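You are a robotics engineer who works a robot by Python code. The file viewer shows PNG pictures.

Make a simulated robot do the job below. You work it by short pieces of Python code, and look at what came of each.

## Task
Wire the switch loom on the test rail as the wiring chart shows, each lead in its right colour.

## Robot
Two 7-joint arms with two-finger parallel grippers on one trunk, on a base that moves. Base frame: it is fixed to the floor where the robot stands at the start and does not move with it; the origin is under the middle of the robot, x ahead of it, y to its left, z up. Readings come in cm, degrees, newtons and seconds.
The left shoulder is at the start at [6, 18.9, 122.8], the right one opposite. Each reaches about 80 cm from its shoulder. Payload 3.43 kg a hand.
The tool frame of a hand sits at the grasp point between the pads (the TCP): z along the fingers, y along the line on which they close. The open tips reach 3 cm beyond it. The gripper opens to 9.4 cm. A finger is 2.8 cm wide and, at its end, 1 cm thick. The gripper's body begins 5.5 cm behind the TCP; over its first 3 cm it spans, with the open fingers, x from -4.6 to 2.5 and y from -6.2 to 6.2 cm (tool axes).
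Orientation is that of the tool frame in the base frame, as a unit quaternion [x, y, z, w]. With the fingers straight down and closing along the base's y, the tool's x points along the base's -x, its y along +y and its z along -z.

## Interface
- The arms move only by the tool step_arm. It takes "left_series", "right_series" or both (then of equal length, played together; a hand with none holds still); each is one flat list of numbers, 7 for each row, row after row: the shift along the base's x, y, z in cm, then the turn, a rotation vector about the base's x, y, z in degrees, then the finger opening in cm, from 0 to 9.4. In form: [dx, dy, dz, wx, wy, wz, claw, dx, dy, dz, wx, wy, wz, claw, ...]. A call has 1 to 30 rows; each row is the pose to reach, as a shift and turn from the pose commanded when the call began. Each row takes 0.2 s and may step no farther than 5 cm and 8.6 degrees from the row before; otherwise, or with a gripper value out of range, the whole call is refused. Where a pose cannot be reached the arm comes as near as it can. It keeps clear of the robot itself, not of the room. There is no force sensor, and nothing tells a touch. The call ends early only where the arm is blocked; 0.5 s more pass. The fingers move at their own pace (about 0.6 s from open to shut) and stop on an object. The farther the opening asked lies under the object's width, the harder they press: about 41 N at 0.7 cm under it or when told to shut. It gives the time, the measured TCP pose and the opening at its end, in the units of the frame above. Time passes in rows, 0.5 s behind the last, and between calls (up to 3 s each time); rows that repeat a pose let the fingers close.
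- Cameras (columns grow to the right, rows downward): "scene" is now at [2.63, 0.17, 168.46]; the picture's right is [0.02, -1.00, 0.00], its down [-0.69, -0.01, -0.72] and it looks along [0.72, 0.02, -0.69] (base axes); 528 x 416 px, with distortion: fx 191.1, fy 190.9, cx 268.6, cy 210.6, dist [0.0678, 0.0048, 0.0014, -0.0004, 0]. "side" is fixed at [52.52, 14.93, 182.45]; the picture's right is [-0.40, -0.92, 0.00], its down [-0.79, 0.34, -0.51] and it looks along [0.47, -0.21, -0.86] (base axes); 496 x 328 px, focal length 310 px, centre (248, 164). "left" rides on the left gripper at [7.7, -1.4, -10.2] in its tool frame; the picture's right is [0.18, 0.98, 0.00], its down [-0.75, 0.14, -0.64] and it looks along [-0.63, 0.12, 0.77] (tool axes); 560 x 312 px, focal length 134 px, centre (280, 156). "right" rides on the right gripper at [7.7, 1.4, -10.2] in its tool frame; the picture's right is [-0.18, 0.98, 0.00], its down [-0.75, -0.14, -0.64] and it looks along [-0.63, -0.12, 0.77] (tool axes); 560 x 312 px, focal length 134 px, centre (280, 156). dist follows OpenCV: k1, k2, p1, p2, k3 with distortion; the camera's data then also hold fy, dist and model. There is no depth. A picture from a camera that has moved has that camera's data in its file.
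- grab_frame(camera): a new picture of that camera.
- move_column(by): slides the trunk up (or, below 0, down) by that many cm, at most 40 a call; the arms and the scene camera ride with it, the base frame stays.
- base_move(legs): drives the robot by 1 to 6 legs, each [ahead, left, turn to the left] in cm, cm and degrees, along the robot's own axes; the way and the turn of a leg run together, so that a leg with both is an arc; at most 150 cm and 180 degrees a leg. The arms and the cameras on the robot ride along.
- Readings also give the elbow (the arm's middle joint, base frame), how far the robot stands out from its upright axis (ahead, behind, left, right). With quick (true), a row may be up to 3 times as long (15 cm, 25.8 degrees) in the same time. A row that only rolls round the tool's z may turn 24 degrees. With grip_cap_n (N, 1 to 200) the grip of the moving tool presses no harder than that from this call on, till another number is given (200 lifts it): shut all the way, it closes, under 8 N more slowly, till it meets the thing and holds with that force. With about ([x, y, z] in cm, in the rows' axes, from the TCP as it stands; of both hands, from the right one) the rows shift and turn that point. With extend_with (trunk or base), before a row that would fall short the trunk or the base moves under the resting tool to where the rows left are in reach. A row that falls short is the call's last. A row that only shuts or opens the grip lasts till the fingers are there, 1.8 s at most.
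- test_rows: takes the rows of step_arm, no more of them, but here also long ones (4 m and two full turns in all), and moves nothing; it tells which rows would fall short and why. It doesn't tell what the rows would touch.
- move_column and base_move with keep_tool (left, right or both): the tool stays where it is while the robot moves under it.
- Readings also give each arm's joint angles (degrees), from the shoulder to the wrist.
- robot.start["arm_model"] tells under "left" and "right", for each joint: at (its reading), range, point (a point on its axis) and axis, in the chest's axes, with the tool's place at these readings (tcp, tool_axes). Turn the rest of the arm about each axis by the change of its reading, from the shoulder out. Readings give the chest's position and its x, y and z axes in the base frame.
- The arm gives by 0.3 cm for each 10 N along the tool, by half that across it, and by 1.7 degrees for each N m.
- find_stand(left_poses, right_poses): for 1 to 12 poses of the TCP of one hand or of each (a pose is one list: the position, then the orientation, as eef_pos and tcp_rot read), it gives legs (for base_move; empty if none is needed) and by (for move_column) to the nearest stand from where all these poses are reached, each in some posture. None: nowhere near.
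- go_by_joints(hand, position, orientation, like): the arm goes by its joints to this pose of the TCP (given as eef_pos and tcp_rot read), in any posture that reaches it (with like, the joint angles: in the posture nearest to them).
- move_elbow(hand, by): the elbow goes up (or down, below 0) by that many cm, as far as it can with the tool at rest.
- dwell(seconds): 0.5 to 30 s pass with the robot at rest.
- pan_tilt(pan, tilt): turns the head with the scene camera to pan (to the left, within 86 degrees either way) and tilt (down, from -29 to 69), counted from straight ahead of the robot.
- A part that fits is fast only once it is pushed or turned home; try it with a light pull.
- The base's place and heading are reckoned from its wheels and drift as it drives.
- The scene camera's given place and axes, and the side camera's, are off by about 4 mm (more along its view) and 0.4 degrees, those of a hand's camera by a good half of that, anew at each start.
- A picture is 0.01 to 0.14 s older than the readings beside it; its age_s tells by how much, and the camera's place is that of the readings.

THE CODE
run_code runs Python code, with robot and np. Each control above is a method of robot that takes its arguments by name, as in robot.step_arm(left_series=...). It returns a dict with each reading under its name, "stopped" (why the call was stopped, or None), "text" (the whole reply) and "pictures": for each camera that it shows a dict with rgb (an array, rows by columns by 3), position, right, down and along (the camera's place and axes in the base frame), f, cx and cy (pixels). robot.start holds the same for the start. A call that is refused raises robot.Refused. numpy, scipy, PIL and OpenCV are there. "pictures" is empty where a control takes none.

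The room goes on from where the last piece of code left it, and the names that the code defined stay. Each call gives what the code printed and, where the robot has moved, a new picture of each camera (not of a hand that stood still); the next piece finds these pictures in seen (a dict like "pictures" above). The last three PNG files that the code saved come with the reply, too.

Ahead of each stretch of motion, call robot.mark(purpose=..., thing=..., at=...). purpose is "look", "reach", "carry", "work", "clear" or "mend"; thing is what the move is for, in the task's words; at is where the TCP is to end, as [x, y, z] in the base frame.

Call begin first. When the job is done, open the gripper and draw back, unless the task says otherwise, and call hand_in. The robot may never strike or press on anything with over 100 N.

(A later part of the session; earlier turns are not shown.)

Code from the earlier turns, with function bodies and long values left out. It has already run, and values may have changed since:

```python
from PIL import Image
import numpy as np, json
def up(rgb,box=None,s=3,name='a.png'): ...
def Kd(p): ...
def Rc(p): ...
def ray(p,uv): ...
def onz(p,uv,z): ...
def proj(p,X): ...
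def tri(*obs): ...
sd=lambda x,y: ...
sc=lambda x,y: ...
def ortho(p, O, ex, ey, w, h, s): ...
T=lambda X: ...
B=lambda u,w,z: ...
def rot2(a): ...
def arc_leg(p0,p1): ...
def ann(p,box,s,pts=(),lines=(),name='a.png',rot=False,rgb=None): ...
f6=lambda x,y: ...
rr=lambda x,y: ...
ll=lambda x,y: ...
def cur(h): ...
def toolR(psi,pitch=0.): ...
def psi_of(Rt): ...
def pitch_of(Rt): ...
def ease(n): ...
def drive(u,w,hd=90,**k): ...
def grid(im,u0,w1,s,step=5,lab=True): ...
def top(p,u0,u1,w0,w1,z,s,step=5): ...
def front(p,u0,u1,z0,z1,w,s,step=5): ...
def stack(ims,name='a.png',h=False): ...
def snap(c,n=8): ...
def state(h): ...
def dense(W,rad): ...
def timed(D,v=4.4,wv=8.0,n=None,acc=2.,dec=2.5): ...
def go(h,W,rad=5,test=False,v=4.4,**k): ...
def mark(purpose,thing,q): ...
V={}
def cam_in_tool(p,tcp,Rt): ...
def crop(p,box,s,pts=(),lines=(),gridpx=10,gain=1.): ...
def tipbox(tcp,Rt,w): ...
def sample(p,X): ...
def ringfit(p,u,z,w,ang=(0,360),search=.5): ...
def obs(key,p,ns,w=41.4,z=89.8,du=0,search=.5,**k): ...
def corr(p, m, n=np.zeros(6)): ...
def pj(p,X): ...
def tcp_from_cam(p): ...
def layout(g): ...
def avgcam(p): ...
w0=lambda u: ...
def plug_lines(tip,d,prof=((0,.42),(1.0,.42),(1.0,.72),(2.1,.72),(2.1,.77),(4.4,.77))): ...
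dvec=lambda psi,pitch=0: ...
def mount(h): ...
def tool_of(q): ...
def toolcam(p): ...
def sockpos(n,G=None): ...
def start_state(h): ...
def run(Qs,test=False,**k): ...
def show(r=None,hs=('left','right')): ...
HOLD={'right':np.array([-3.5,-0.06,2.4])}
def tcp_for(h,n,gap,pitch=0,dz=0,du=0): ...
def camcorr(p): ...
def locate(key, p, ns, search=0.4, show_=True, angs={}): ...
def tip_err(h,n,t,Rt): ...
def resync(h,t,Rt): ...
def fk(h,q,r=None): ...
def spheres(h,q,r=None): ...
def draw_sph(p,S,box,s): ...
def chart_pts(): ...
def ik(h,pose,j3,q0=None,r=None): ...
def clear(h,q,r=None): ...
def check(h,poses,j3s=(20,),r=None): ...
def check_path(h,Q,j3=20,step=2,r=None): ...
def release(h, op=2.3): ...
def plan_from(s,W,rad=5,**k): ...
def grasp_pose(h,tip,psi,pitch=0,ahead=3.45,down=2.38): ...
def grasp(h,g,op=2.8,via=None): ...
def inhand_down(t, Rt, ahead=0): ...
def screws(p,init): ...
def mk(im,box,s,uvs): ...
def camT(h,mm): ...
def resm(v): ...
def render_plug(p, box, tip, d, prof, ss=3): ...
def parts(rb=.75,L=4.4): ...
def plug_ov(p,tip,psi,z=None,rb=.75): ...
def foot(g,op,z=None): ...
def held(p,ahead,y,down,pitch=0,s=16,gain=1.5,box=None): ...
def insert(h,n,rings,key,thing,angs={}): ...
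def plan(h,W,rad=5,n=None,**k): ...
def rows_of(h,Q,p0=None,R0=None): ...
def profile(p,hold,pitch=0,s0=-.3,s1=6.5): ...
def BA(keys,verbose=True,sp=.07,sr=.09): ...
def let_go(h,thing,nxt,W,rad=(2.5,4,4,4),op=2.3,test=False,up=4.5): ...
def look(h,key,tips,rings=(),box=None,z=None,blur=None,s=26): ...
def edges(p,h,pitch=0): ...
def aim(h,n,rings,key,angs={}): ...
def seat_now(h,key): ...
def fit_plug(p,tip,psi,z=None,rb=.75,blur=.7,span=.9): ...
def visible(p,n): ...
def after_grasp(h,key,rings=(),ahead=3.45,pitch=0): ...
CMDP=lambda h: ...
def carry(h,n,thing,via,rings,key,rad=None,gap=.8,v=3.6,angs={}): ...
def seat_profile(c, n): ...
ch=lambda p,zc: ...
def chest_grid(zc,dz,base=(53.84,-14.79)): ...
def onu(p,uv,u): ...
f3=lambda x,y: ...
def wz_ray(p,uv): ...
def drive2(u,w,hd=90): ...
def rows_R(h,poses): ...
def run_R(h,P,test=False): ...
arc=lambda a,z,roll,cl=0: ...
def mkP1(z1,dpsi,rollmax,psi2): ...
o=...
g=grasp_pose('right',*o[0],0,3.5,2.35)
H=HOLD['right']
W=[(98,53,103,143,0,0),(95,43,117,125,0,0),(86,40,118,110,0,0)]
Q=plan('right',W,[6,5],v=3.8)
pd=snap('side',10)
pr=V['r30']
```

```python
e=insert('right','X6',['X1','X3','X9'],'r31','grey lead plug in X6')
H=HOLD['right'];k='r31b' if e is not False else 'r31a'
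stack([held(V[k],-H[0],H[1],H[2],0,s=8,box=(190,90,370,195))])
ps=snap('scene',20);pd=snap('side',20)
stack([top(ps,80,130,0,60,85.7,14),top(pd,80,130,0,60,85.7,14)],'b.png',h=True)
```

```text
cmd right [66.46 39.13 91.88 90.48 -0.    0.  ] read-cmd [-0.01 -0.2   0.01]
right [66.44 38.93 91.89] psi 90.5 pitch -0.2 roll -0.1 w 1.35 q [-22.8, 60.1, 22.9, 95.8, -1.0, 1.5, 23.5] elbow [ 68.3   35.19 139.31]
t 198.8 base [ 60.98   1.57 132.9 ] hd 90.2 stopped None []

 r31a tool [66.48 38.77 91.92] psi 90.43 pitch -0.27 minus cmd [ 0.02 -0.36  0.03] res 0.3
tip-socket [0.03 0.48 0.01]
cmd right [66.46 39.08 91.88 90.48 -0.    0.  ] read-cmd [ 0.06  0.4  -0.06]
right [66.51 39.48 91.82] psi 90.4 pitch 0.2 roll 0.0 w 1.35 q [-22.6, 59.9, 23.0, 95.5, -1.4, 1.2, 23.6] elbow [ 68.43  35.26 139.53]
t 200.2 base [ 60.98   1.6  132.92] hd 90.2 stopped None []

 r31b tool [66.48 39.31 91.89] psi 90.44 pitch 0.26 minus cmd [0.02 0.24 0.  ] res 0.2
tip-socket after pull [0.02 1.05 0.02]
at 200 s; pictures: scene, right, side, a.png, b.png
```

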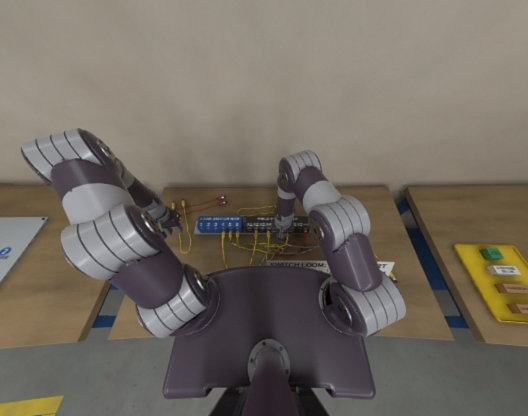

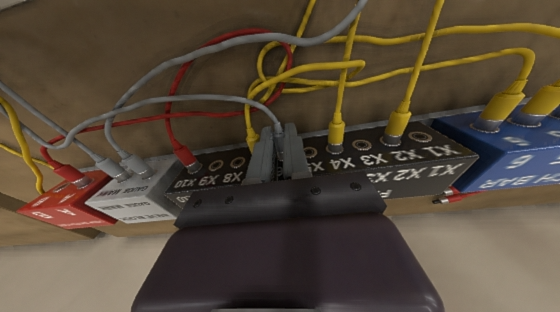

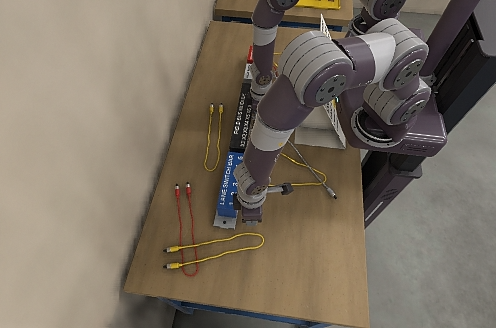

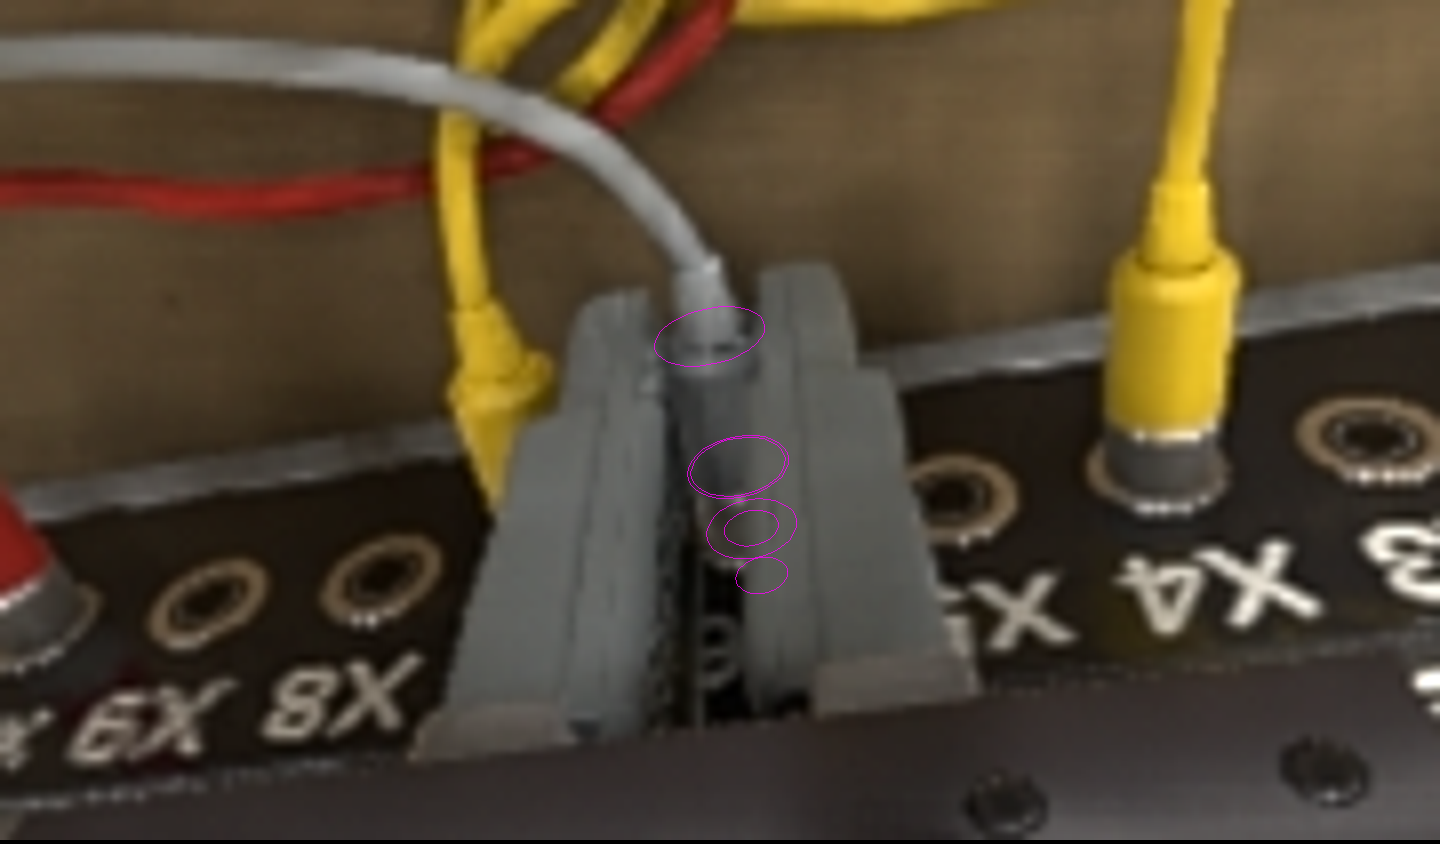

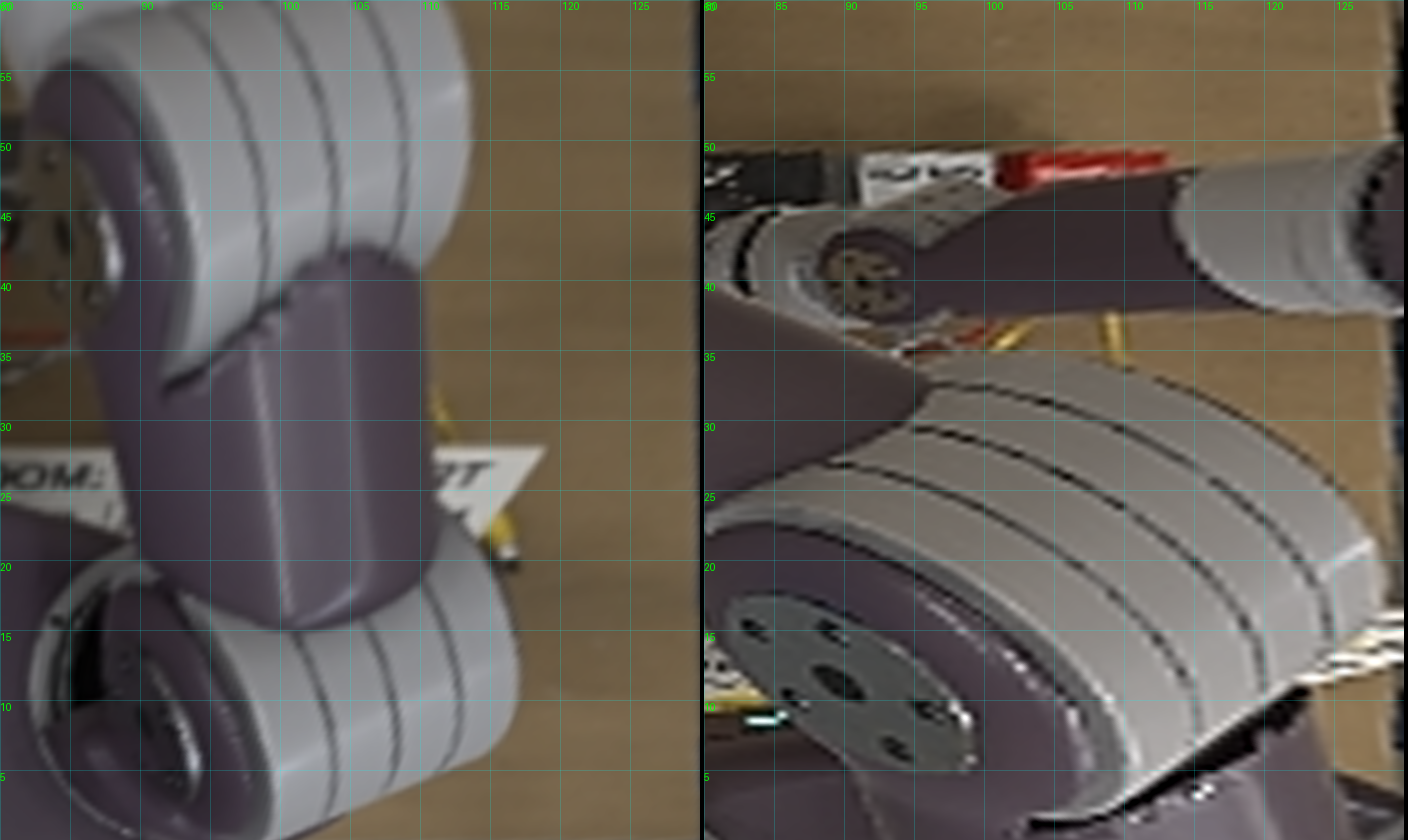

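```python
seat_now('right','r31b')
r=let_go('right','grey lead plug in X6','yellow lead plug',[(72,38.5,103,80,0,2.3),(91,37,105,25,0,2.8)],rad=(2.5,4),op=2.05,up=5.5)
pr=snap('right',10);V['r32']=pr;c=camcorr(pr)
stack([top(c,85,128,10,55,85.7,22)])
Image.fromarray(pr['rgb']).resize((1400,780),Image.LANCZOS).save('b.png')
```

```text
clear/err [(10.1, 23, 0.0), (7.4, 23, 0.0), (9.0, 23, 0.0), (10.3, 16, 0.0), (10.0, 16, 0.0)]
12 rows
cmd right [66.48 39.31 91.89 90.48  0.    2.05] read-cmd [ 0.16 -0.01 -0.09]
right [66.63 39.31 91.8 ] psi 90.4 pitch 0.2 roll -0.1 w 2.04 q [-22.5, 60.2, 22.9, 95.3, -1.3, 1.3, 23.5] elbow [ 68.24  35.18 139.38]
t 200.8 base [ 60.97   1.58 132.99] hd 90.2 stopped None []
cmd right [ 91.   37.  105.   25.    0.    2.8] read-cmd [ 0.15  0.06 -0.1 ]
right [ 91.15  37.06 104.9 ] psi 25.1 pitch 0.2 roll 0.0 w 2.83 q [21.2, 34.4, 22.2, 115.5, -0.6, 7.7, 44.3] elbow [ 88.61  30.08 151.93]
t 203.8 base [ 60.97   1.58 132.95] hd 90.2 stopped None []
at 204 s; pictures: scene, right, side, a.png, b.png
```

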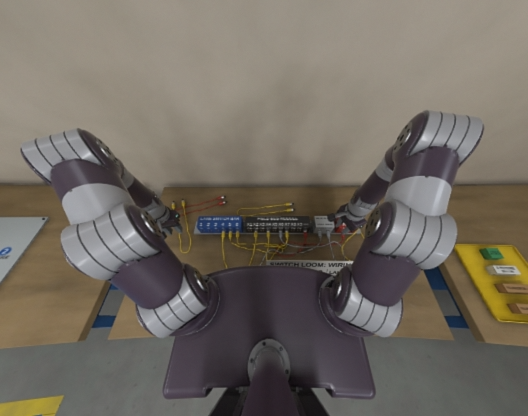

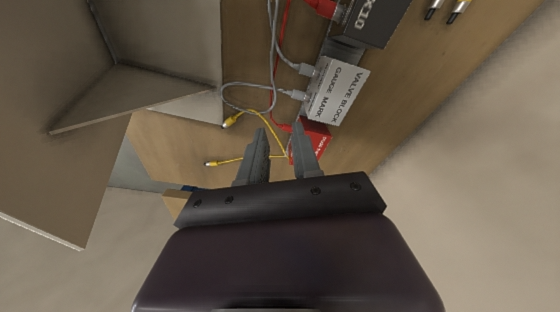

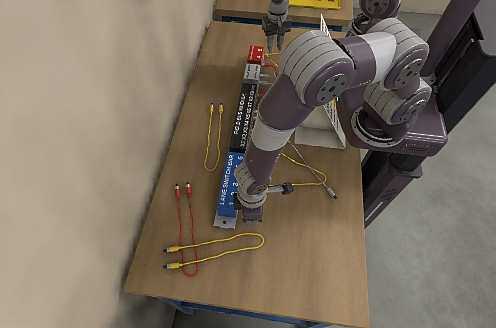

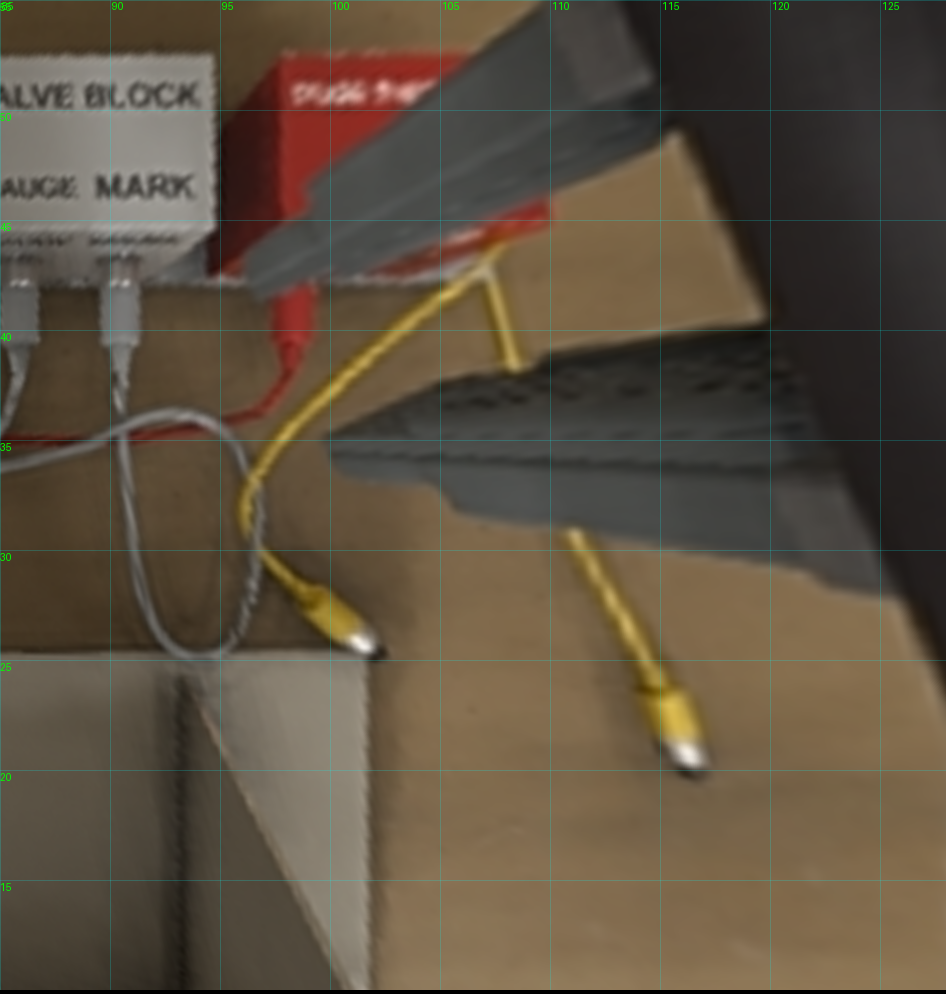

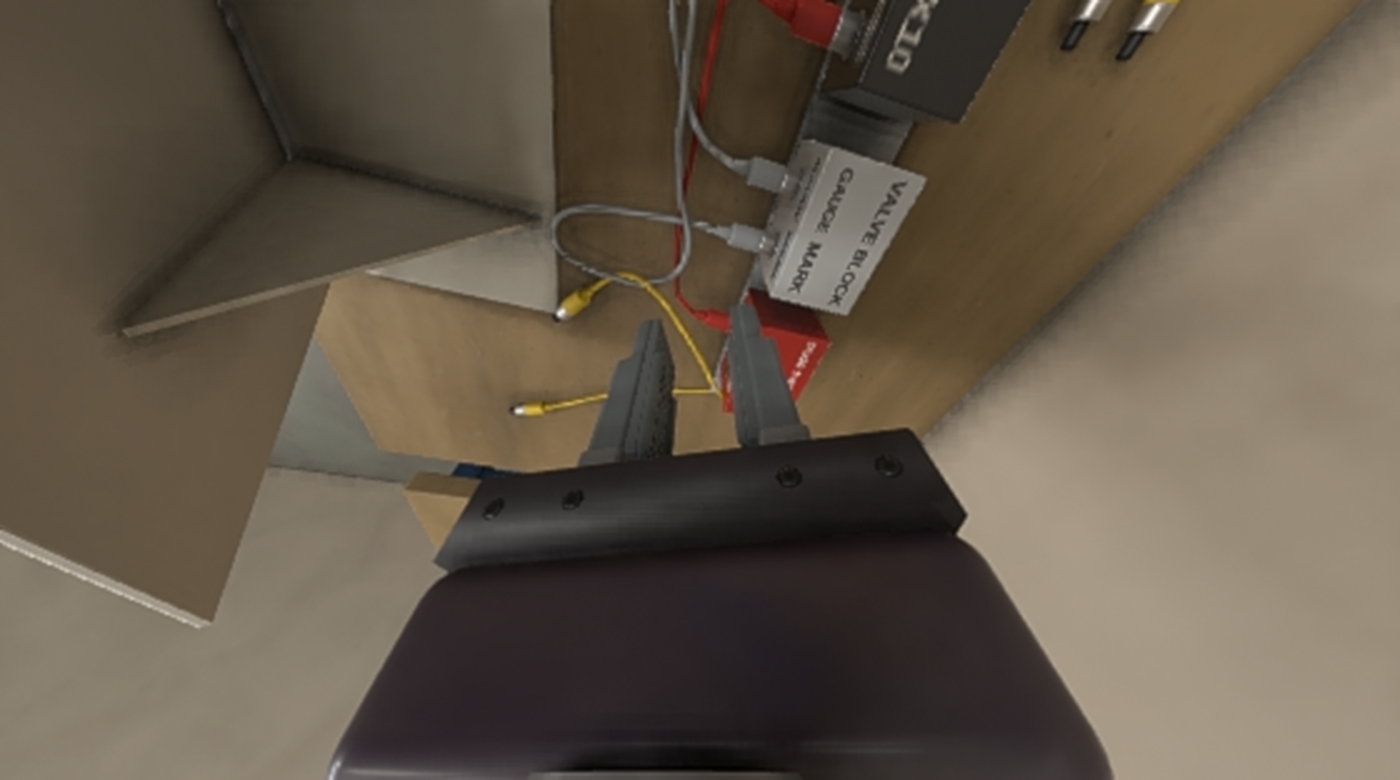

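```python
Q=plan('right',[(109,33,103,-35,0,3),(114.7,24,95.5,-67,0,3.2)],5,wv=8.3);check_path('right',Q,20,2)
tt=run({'right':Q},test=True)
if 'every row' in tt['text']:
    mark('reach','yellow lead plug',Q[-1]);r=run({'right':Q})
    o=look('right','r33',[((116.5,19.8),-67)])
```

```text
clear/err [(9.8, 16, 0.0), (8.6, 16, 0.0), (7.5, 16, 0.0), (6.7, 16, 0.0), (5.8, 17, 0.0), (5.1, 17, 0.0), (5.9, 17, 0.0), (6.1, 17, 0.0)]
TEST every row is in reach
cmd right [114.7  24.   95.5 -67.    0.    3.2] read-cmd [ 0.1  -0.02 -0.09]
right [114.8   23.98  95.41] psi -66.8 pitch -0.1 roll -0.2 w 3.16 q [65.0, 57.0, 20.5, 90.5, 0.1, 12.2, 91.8] elbow [106.44  20.03 141.51]
t 207.8 base [ 60.97   1.58 132.94] hd 90.2 stopped None []
tool [114.83  24.01  95.37] minus cmd [ 0.13  0.01 -0.13]
plug tip [116.24  19.64] psi -68.9 cost 0.144
at 208 s; pictures: scene, right, side, a.png
```

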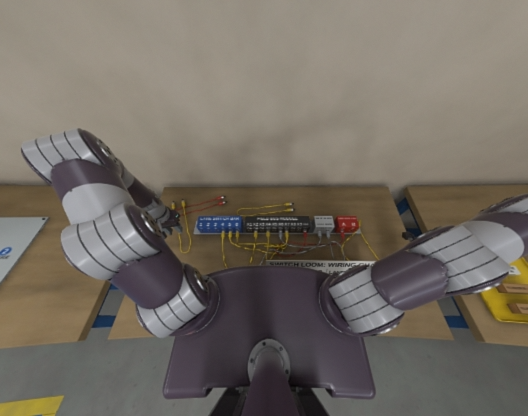

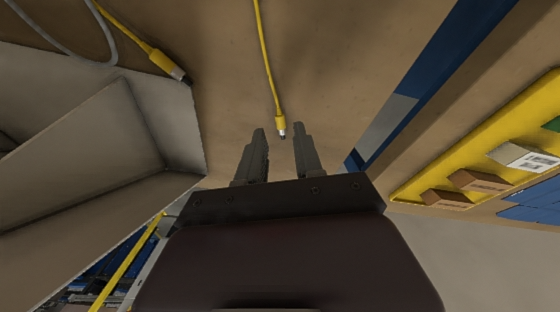

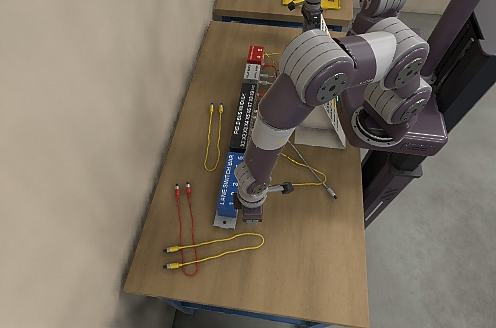

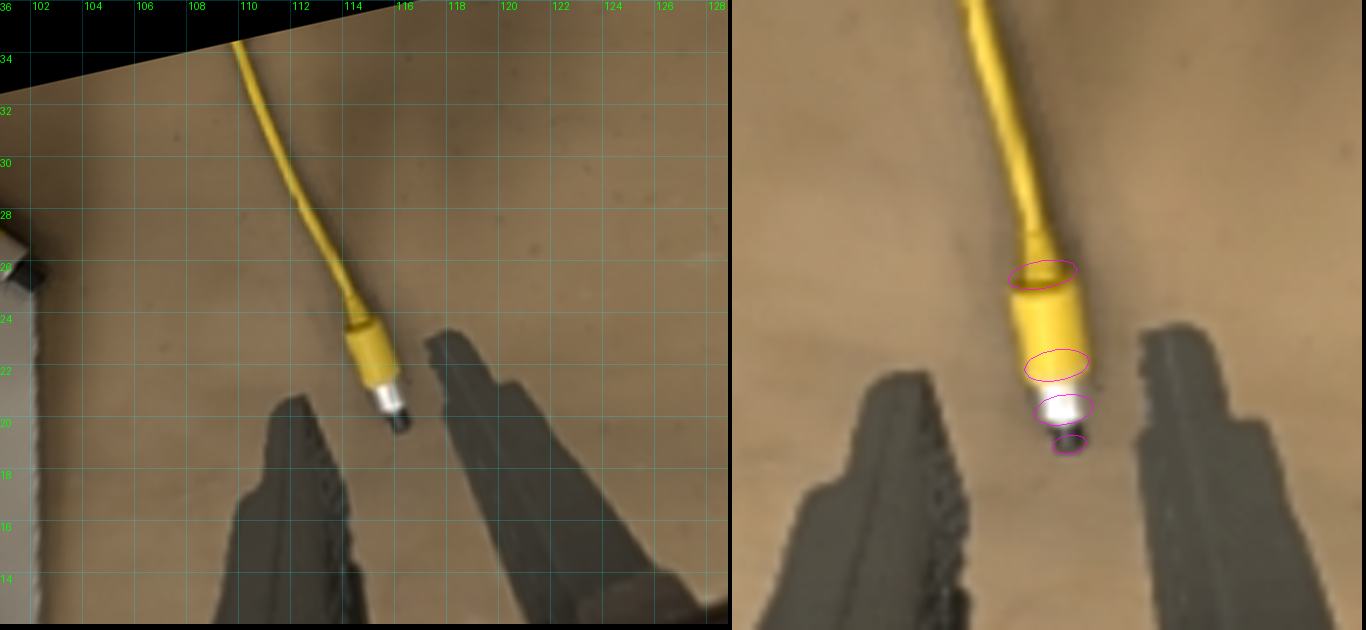

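```python
g=grasp_pose('right',*o[0],0,3.42,2.38);print(g)
mark('reach','yellow lead plug',g);r=grasp('right',g,2.8)
after_grasp('right','r34')
H=HOLD['right'];stack([held(V['r34'],-H[0],H[1],H[2],0,s=8,box=(190,90,370,195))])
W=[(118,29,97,-55,0,0),(122,36,112,0,0,0),(121,36,124,55,0,0)]
Q=plan('right',W,[6,6],v=3.6);print(len(Q));check_path('right',Q,15,3);run({'right':Q},test=True)
```

```text
[115.06  22.86  88.19 -68.85   0.  ]
7 rows
cmd right [115.06  22.86  88.19 -68.85   0.     0.  ] read-cmd [0.13 0.01 0.03]
right [115.19  22.87  88.22] psi -68.7 pitch -0.2 roll -0.0 w 1.37 q [66.9, 69.3, 21.0, 80.8, 0.9, 8.9, 91.0] elbow [108.17  19.77 134.88]
t 209.8 base [ 60.97   1.58 132.94] hd 90.2 stopped None []
tool [115.16  22.87  88.24] minus cmd [0.09 0.02 0.05]
down 2.4012060494536844
edges: nut/body 2.29 rear 4.73
19
clear/err [(7.4, 2, 0.0), (10.5, 17, 0.0), (13.7, 16, 0.0), (18.2, 16, 0.0), (20.4, 23, 0.0), (22.1, 23, 0.8), (23.4, 23, 1.89), (23.4, 23, 1.89)]
TEST right hand would fall short: row 15, 16, 17, 18, 19 (row 15: joint 6 at its end (1 is at the shoulder); short by 0.6 cm and 2.0 degrees; the last pose is in reach with the trunk moved by 5.0 cm; with extend_with the robot looks for a place from which the rows are in reach)
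at 210 s; pictures: scene, right, side, a.png
```

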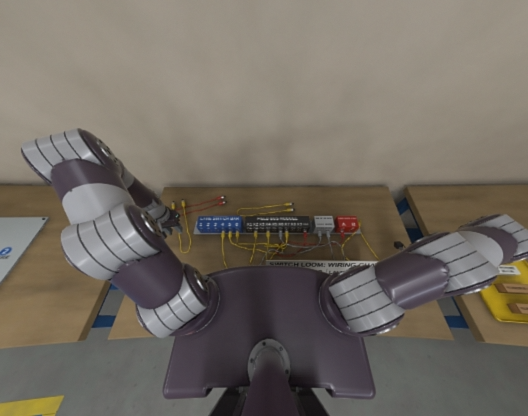

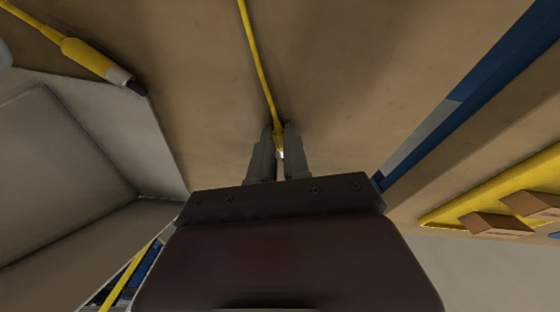

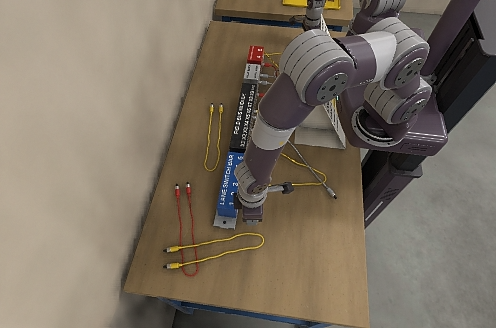

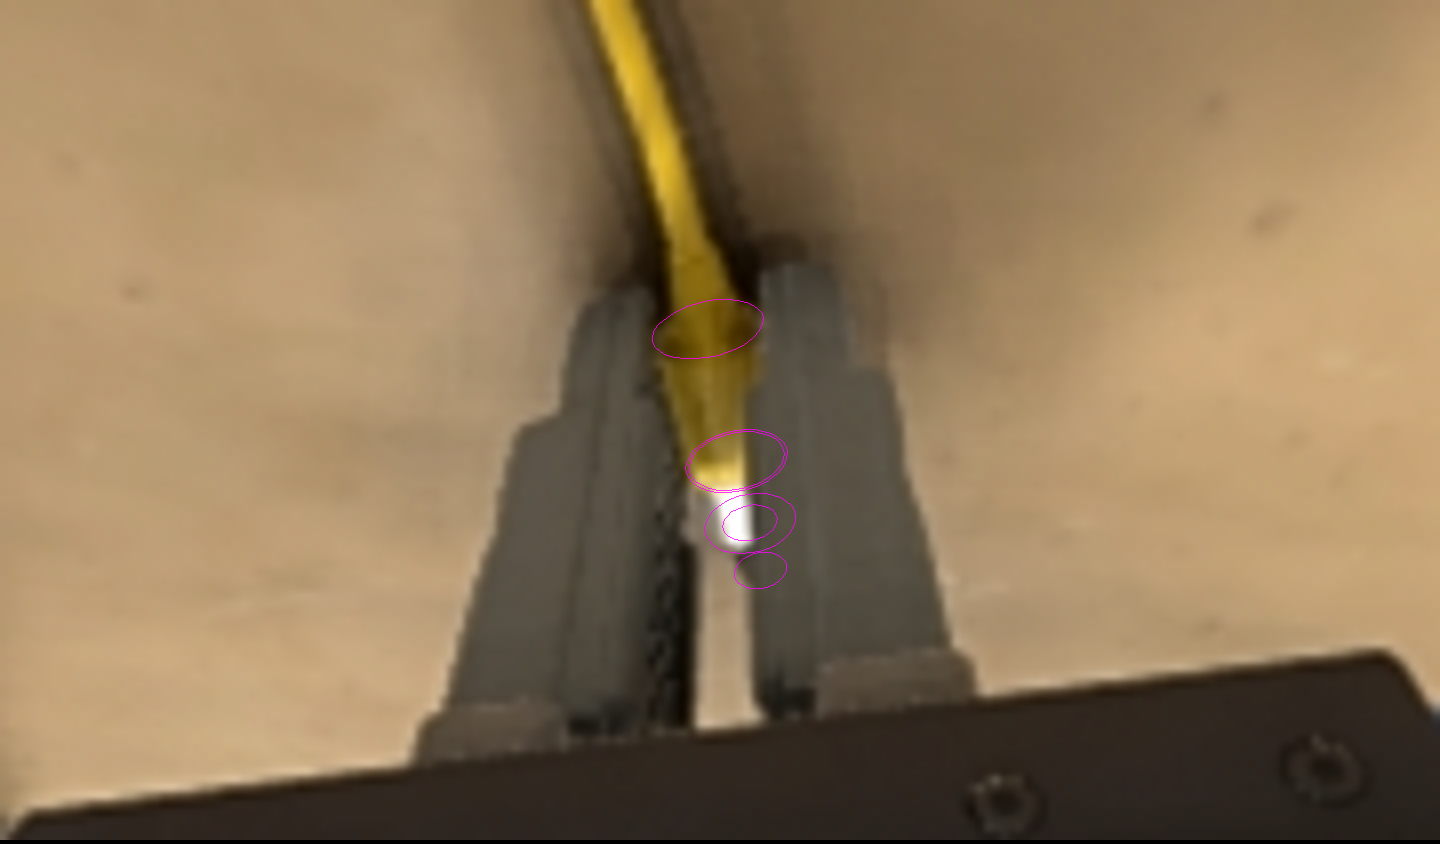

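```python
HOLD['right']=np.array([-3.45,-0.06,2.42])
W=[(118,29,97,-55,0,0),(123,36,111,-10,10,0),(124,36,122,25,22,0)]
Q=plan('right',W,[6,6],v=3.4);print(len(Q));check_path('right',Q,15,3);tt=run({'right':Q},test=True)
if 'every row' in tt['text']:
    mark('carry','yellow lead plug to X5',Q[-1]);r=run({'right':Q})
    ps=snap('scene',10);pd=snap('side',10)
    stack([crop(ps,(290,130,450,300),5,gridpx=0),crop(pd,(200,0,340,110),5,gridpx=0)],h=True)
```

```text
16
clear/err [(7.4, 2, 0.0), (10.4, 17, 0.0), (13.9, 16, 0.0), (18.5, 16, 0.0), (19.5, 23, 0.0), (20.2, 23, 0.0), (20.2, 23, 0.0)]
TEST every row is in reach
cmd right [124.  36. 122.  25.  22.   0.] read-cmd [-0.09  0.07  0.1 ]
right [123.91  36.07 122.1 ] psi 25.2 pitch 21.9 roll -0.0 w 1.37 q [56.1, 34.0, 6.8, 89.2, -7.2, 28.5, 14.7] elbow [ 97.93  19.72 155.98]
t 213.2 base [ 60.97   1.58 132.94] hd 90.2 stopped None []
at 213 s; pictures: scene, right, side, a.png
```

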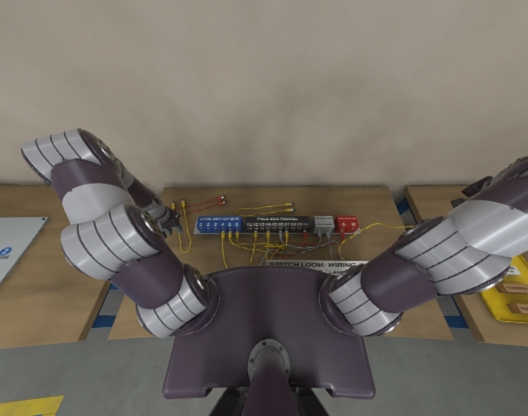

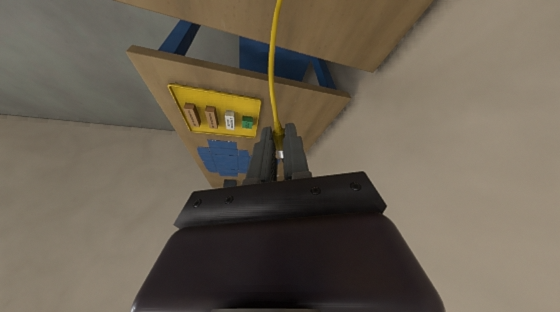

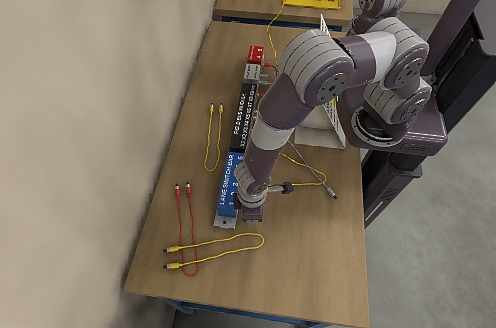

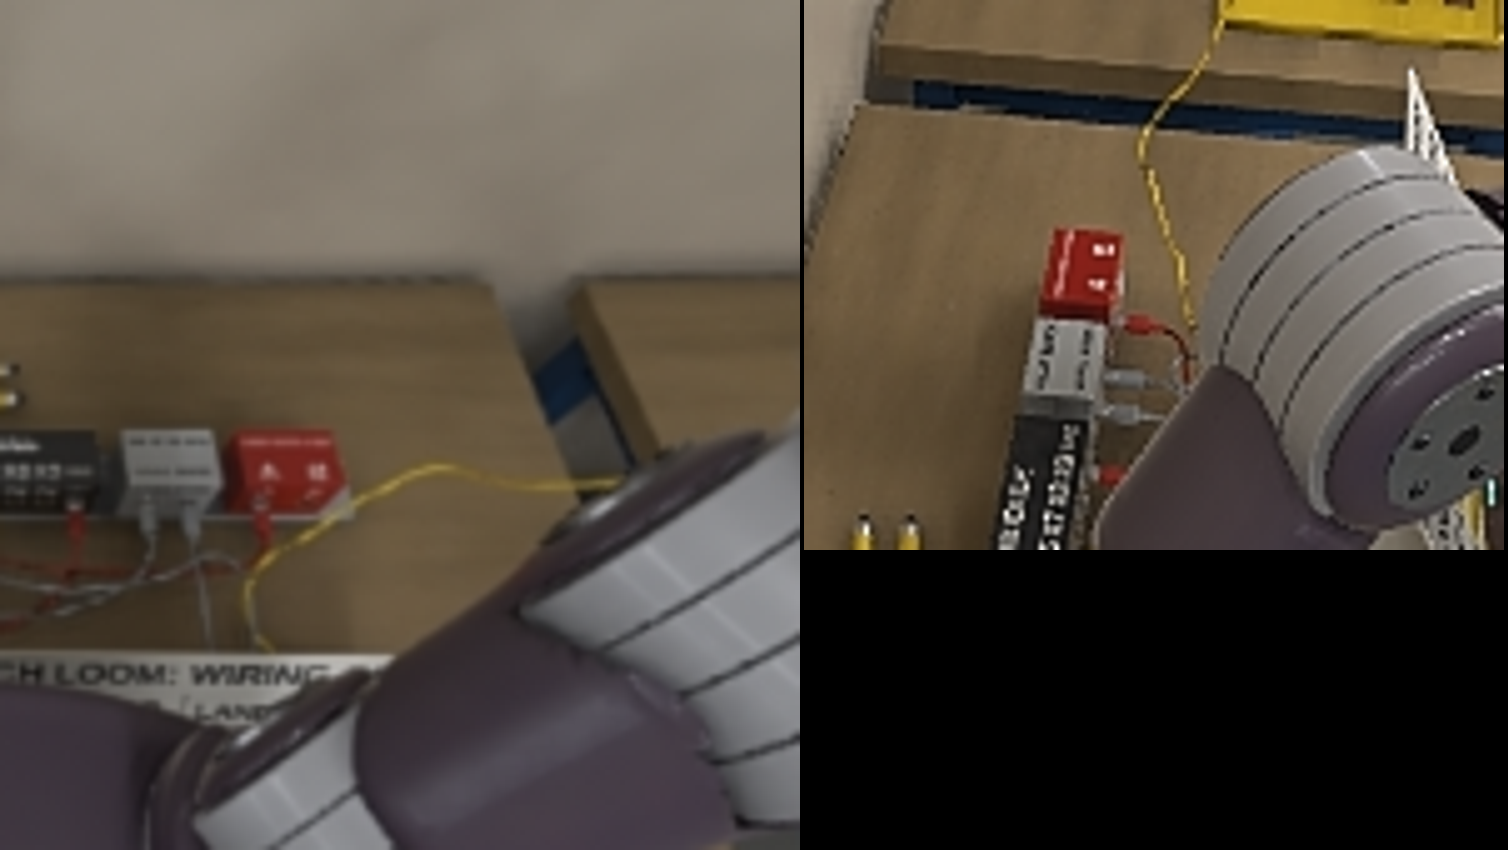

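```python
W=[(121,38,139,35,45,0)]
Q=plan('right',W,[6],v=2.4);print(len(Q));tt=run({'right':Q},test=True)
if 'every row' in tt['text']:
    mark('carry','yellow lead plug to X5',Q[-1]);r=run({'right':Q})
    ps=snap('scene',10);pd=snap('side',10)
    stack([crop(ps,(290,130,450,300),5,gridpx=0),crop(pd,(200,0,340,110),5,gridpx=0)],h=True)
```

```text
10
TEST every row is in reach
cmd right [121.  38. 139.  35.  45.   0.] read-cmd [-0.    0.09  0.13]
right [121.    38.09 139.13] psi 35.3 pitch 45.1 roll -0.2 w 1.37 q [53.1, 11.4, 4.7, 101.0, -5.0, 17.9, 6.1] elbow [ 88.39  13.99 162.68]
t 216.2 base [ 60.97   1.58 132.94] hd 90.2 stopped None []
at 217 s; pictures: scene, right, side, a.png
```

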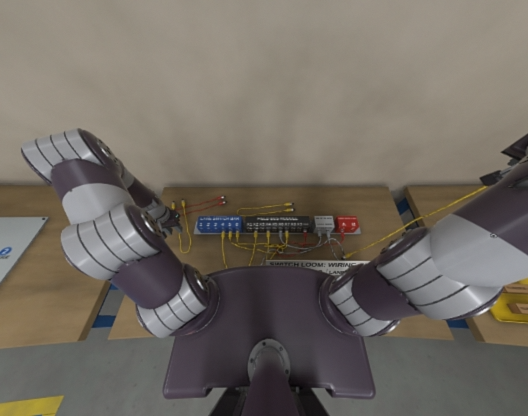

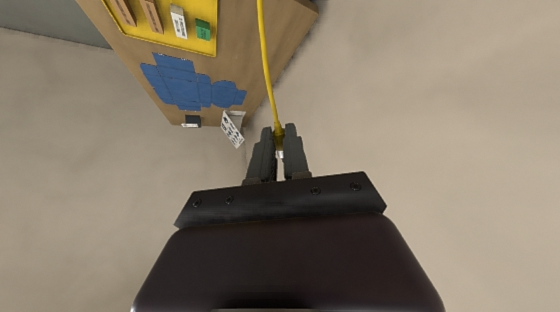

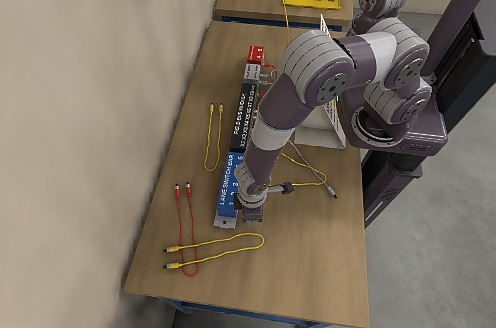

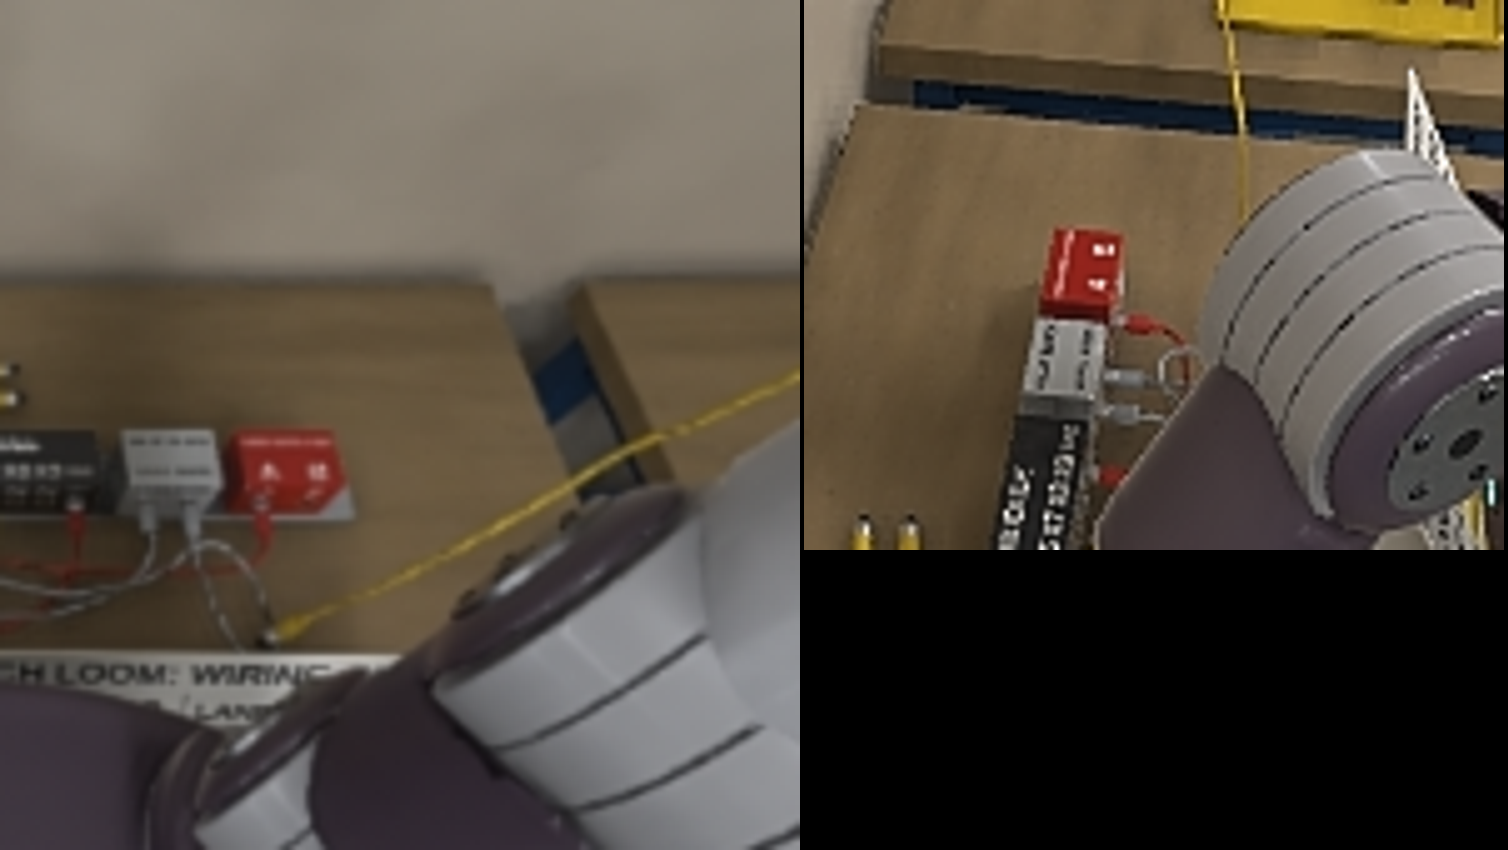

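```python
W=[(122,36,144.5,38,50,0)]
Q=plan('right',W,[6],v=1.0);print(len(Q));tt=run({'right':Q},test=True)
if 'every row' in tt['text']:
    r=run({'right':Q})
    ps=snap('scene',10);pd=snap('side',10)
    stack([crop(ps,(290,130,450,300),5,gridpx=0),crop(pd,(200,0,340,110),5,gridpx=0)],h=True)
```

```text
8
TEST every row is in reach
cmd right [122.   36.  144.5  38.   50.    0. ] read-cmd [ 0.02  0.1  -0.06]
right [122.02  36.1  144.44] psi 38.4 pitch 50.0 roll -0.2 w 1.37 q [58.0, 7.7, 2.7, 99.5, 12.6, 20.6, -15.7] elbow [ 87.01  12.04 163.84]
t 218.5 base [ 60.97   1.58 132.94] hd 90.2 stopped None []
at 233 s; pictures: scene, right, side, a.png
```

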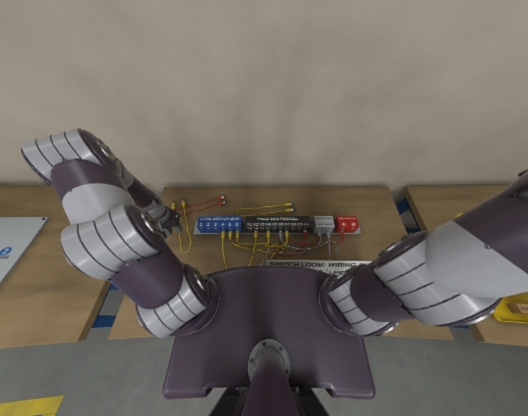

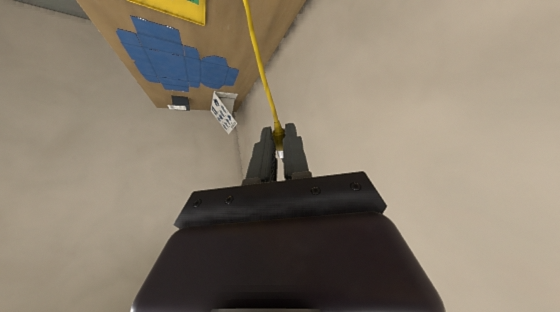

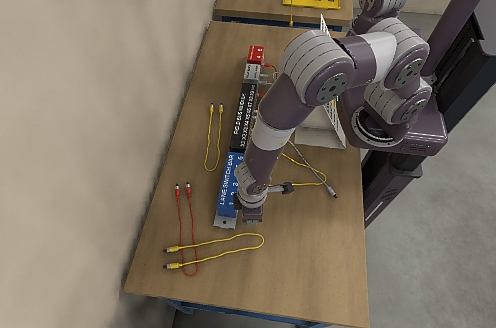

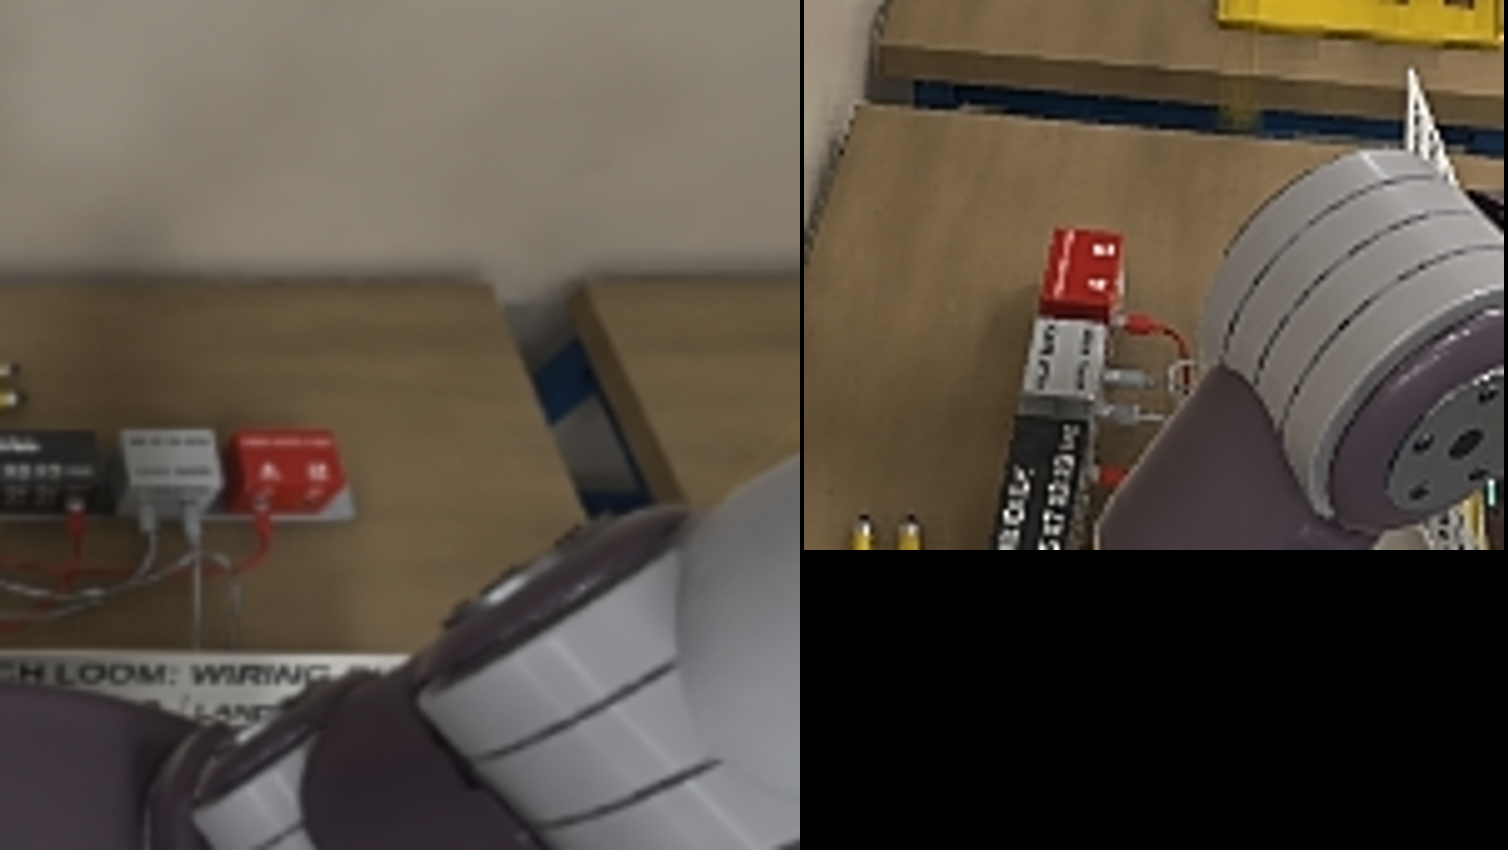

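```python
fr=[robot.grab_frame(camera='side') for i in range(6)]
print([f.get('time_s') for f in fr])
stack([crop(f['pictures']['side'],(265,0,320,60),4,gridpx=0) for f in fr],h=True)
p=fr[0]['pictures']['side']
for z in (85,88,91,94): print(z,proj(p,B(118,33,z)),proj(p,B(122,33,z)))
```

```text
[None, None, None, None, None, None]
85 [284.51  42.66] [285.16  37.31]
88 [285.15  37.25] [285.8   31.87]
91 [285.82  31.64] [286.47  26.25]
94 [286.51  25.83] [287.17  20.42]
at 240 s; pictures: a.png
```

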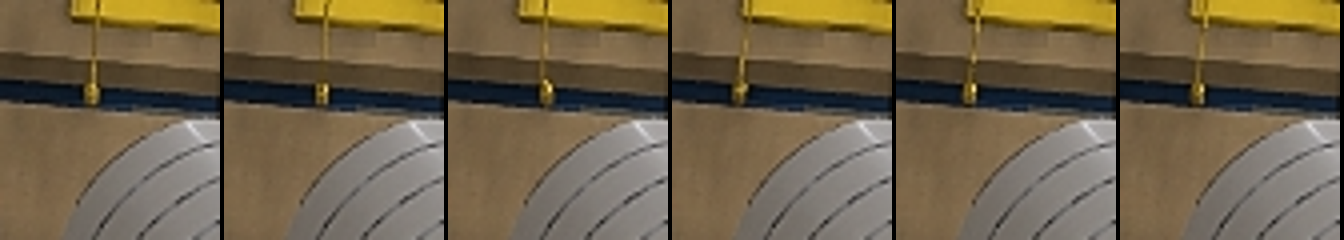

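```python
res=carry('right','X5','yellow lead plug to X5',[(113,35,133,48,36,0),(92,35,121,68,16,0),(68,37.5,103,89,0,0)],['X1','X3','X8','X9'],'r35',rad=[8,10,5,1.2])
pr=V['r35'];Image.fromarray(pr['rgb']).resize((1400,780),Image.LANCZOS).save('b.png')
```

```text
25 rows
clear/err [(31.8, 23, 0.0), (25.8, 23, 0.0), (21.3, 23, 0.0), (17.9, 23, 0.0), (13.9, 23, 0.0), (9.5, 23, 0.0), (6.5, 23, 0.0), (6.0, 23, 0.0), (9.1, 23, 0.0), (9.1, 23, 0.0)]
TEST every row is in reach
cmd right [63.47 37.57 91.88 90.48  0.    0.  ] read-cmd [-0.06  0.03 -0.06]
right [63.41 37.61 91.82] psi 90.5 pitch 0.0 roll 0.0 w 1.37 q [-28.6, 55.3, 32.1, 89.5, -0.4, 3.0, 28.7] elbow [ 65.87  33.03 139.37]
t 250.4 base [ 60.97   1.58 132.89] hd 90.2 stopped None []
   X1 [0.06 0.1 ] 0.40;   X3 [0.03 0.11] 0.36;   X8 [-0.08  0.13] 0.42;   X9 [-0.11  0.14] 0.43;
 r35 tool [63.36 37.49 91.87] psi 90.41 pitch 0.04 minus cmd [-0.11 -0.08 -0.01] res 0.3
tip-socket [-0.1  -0.88 -0.01]
edges: nut/body 2.35 rear 4.27
at 251 s; pictures: scene, right, side, a.png, b.png
```

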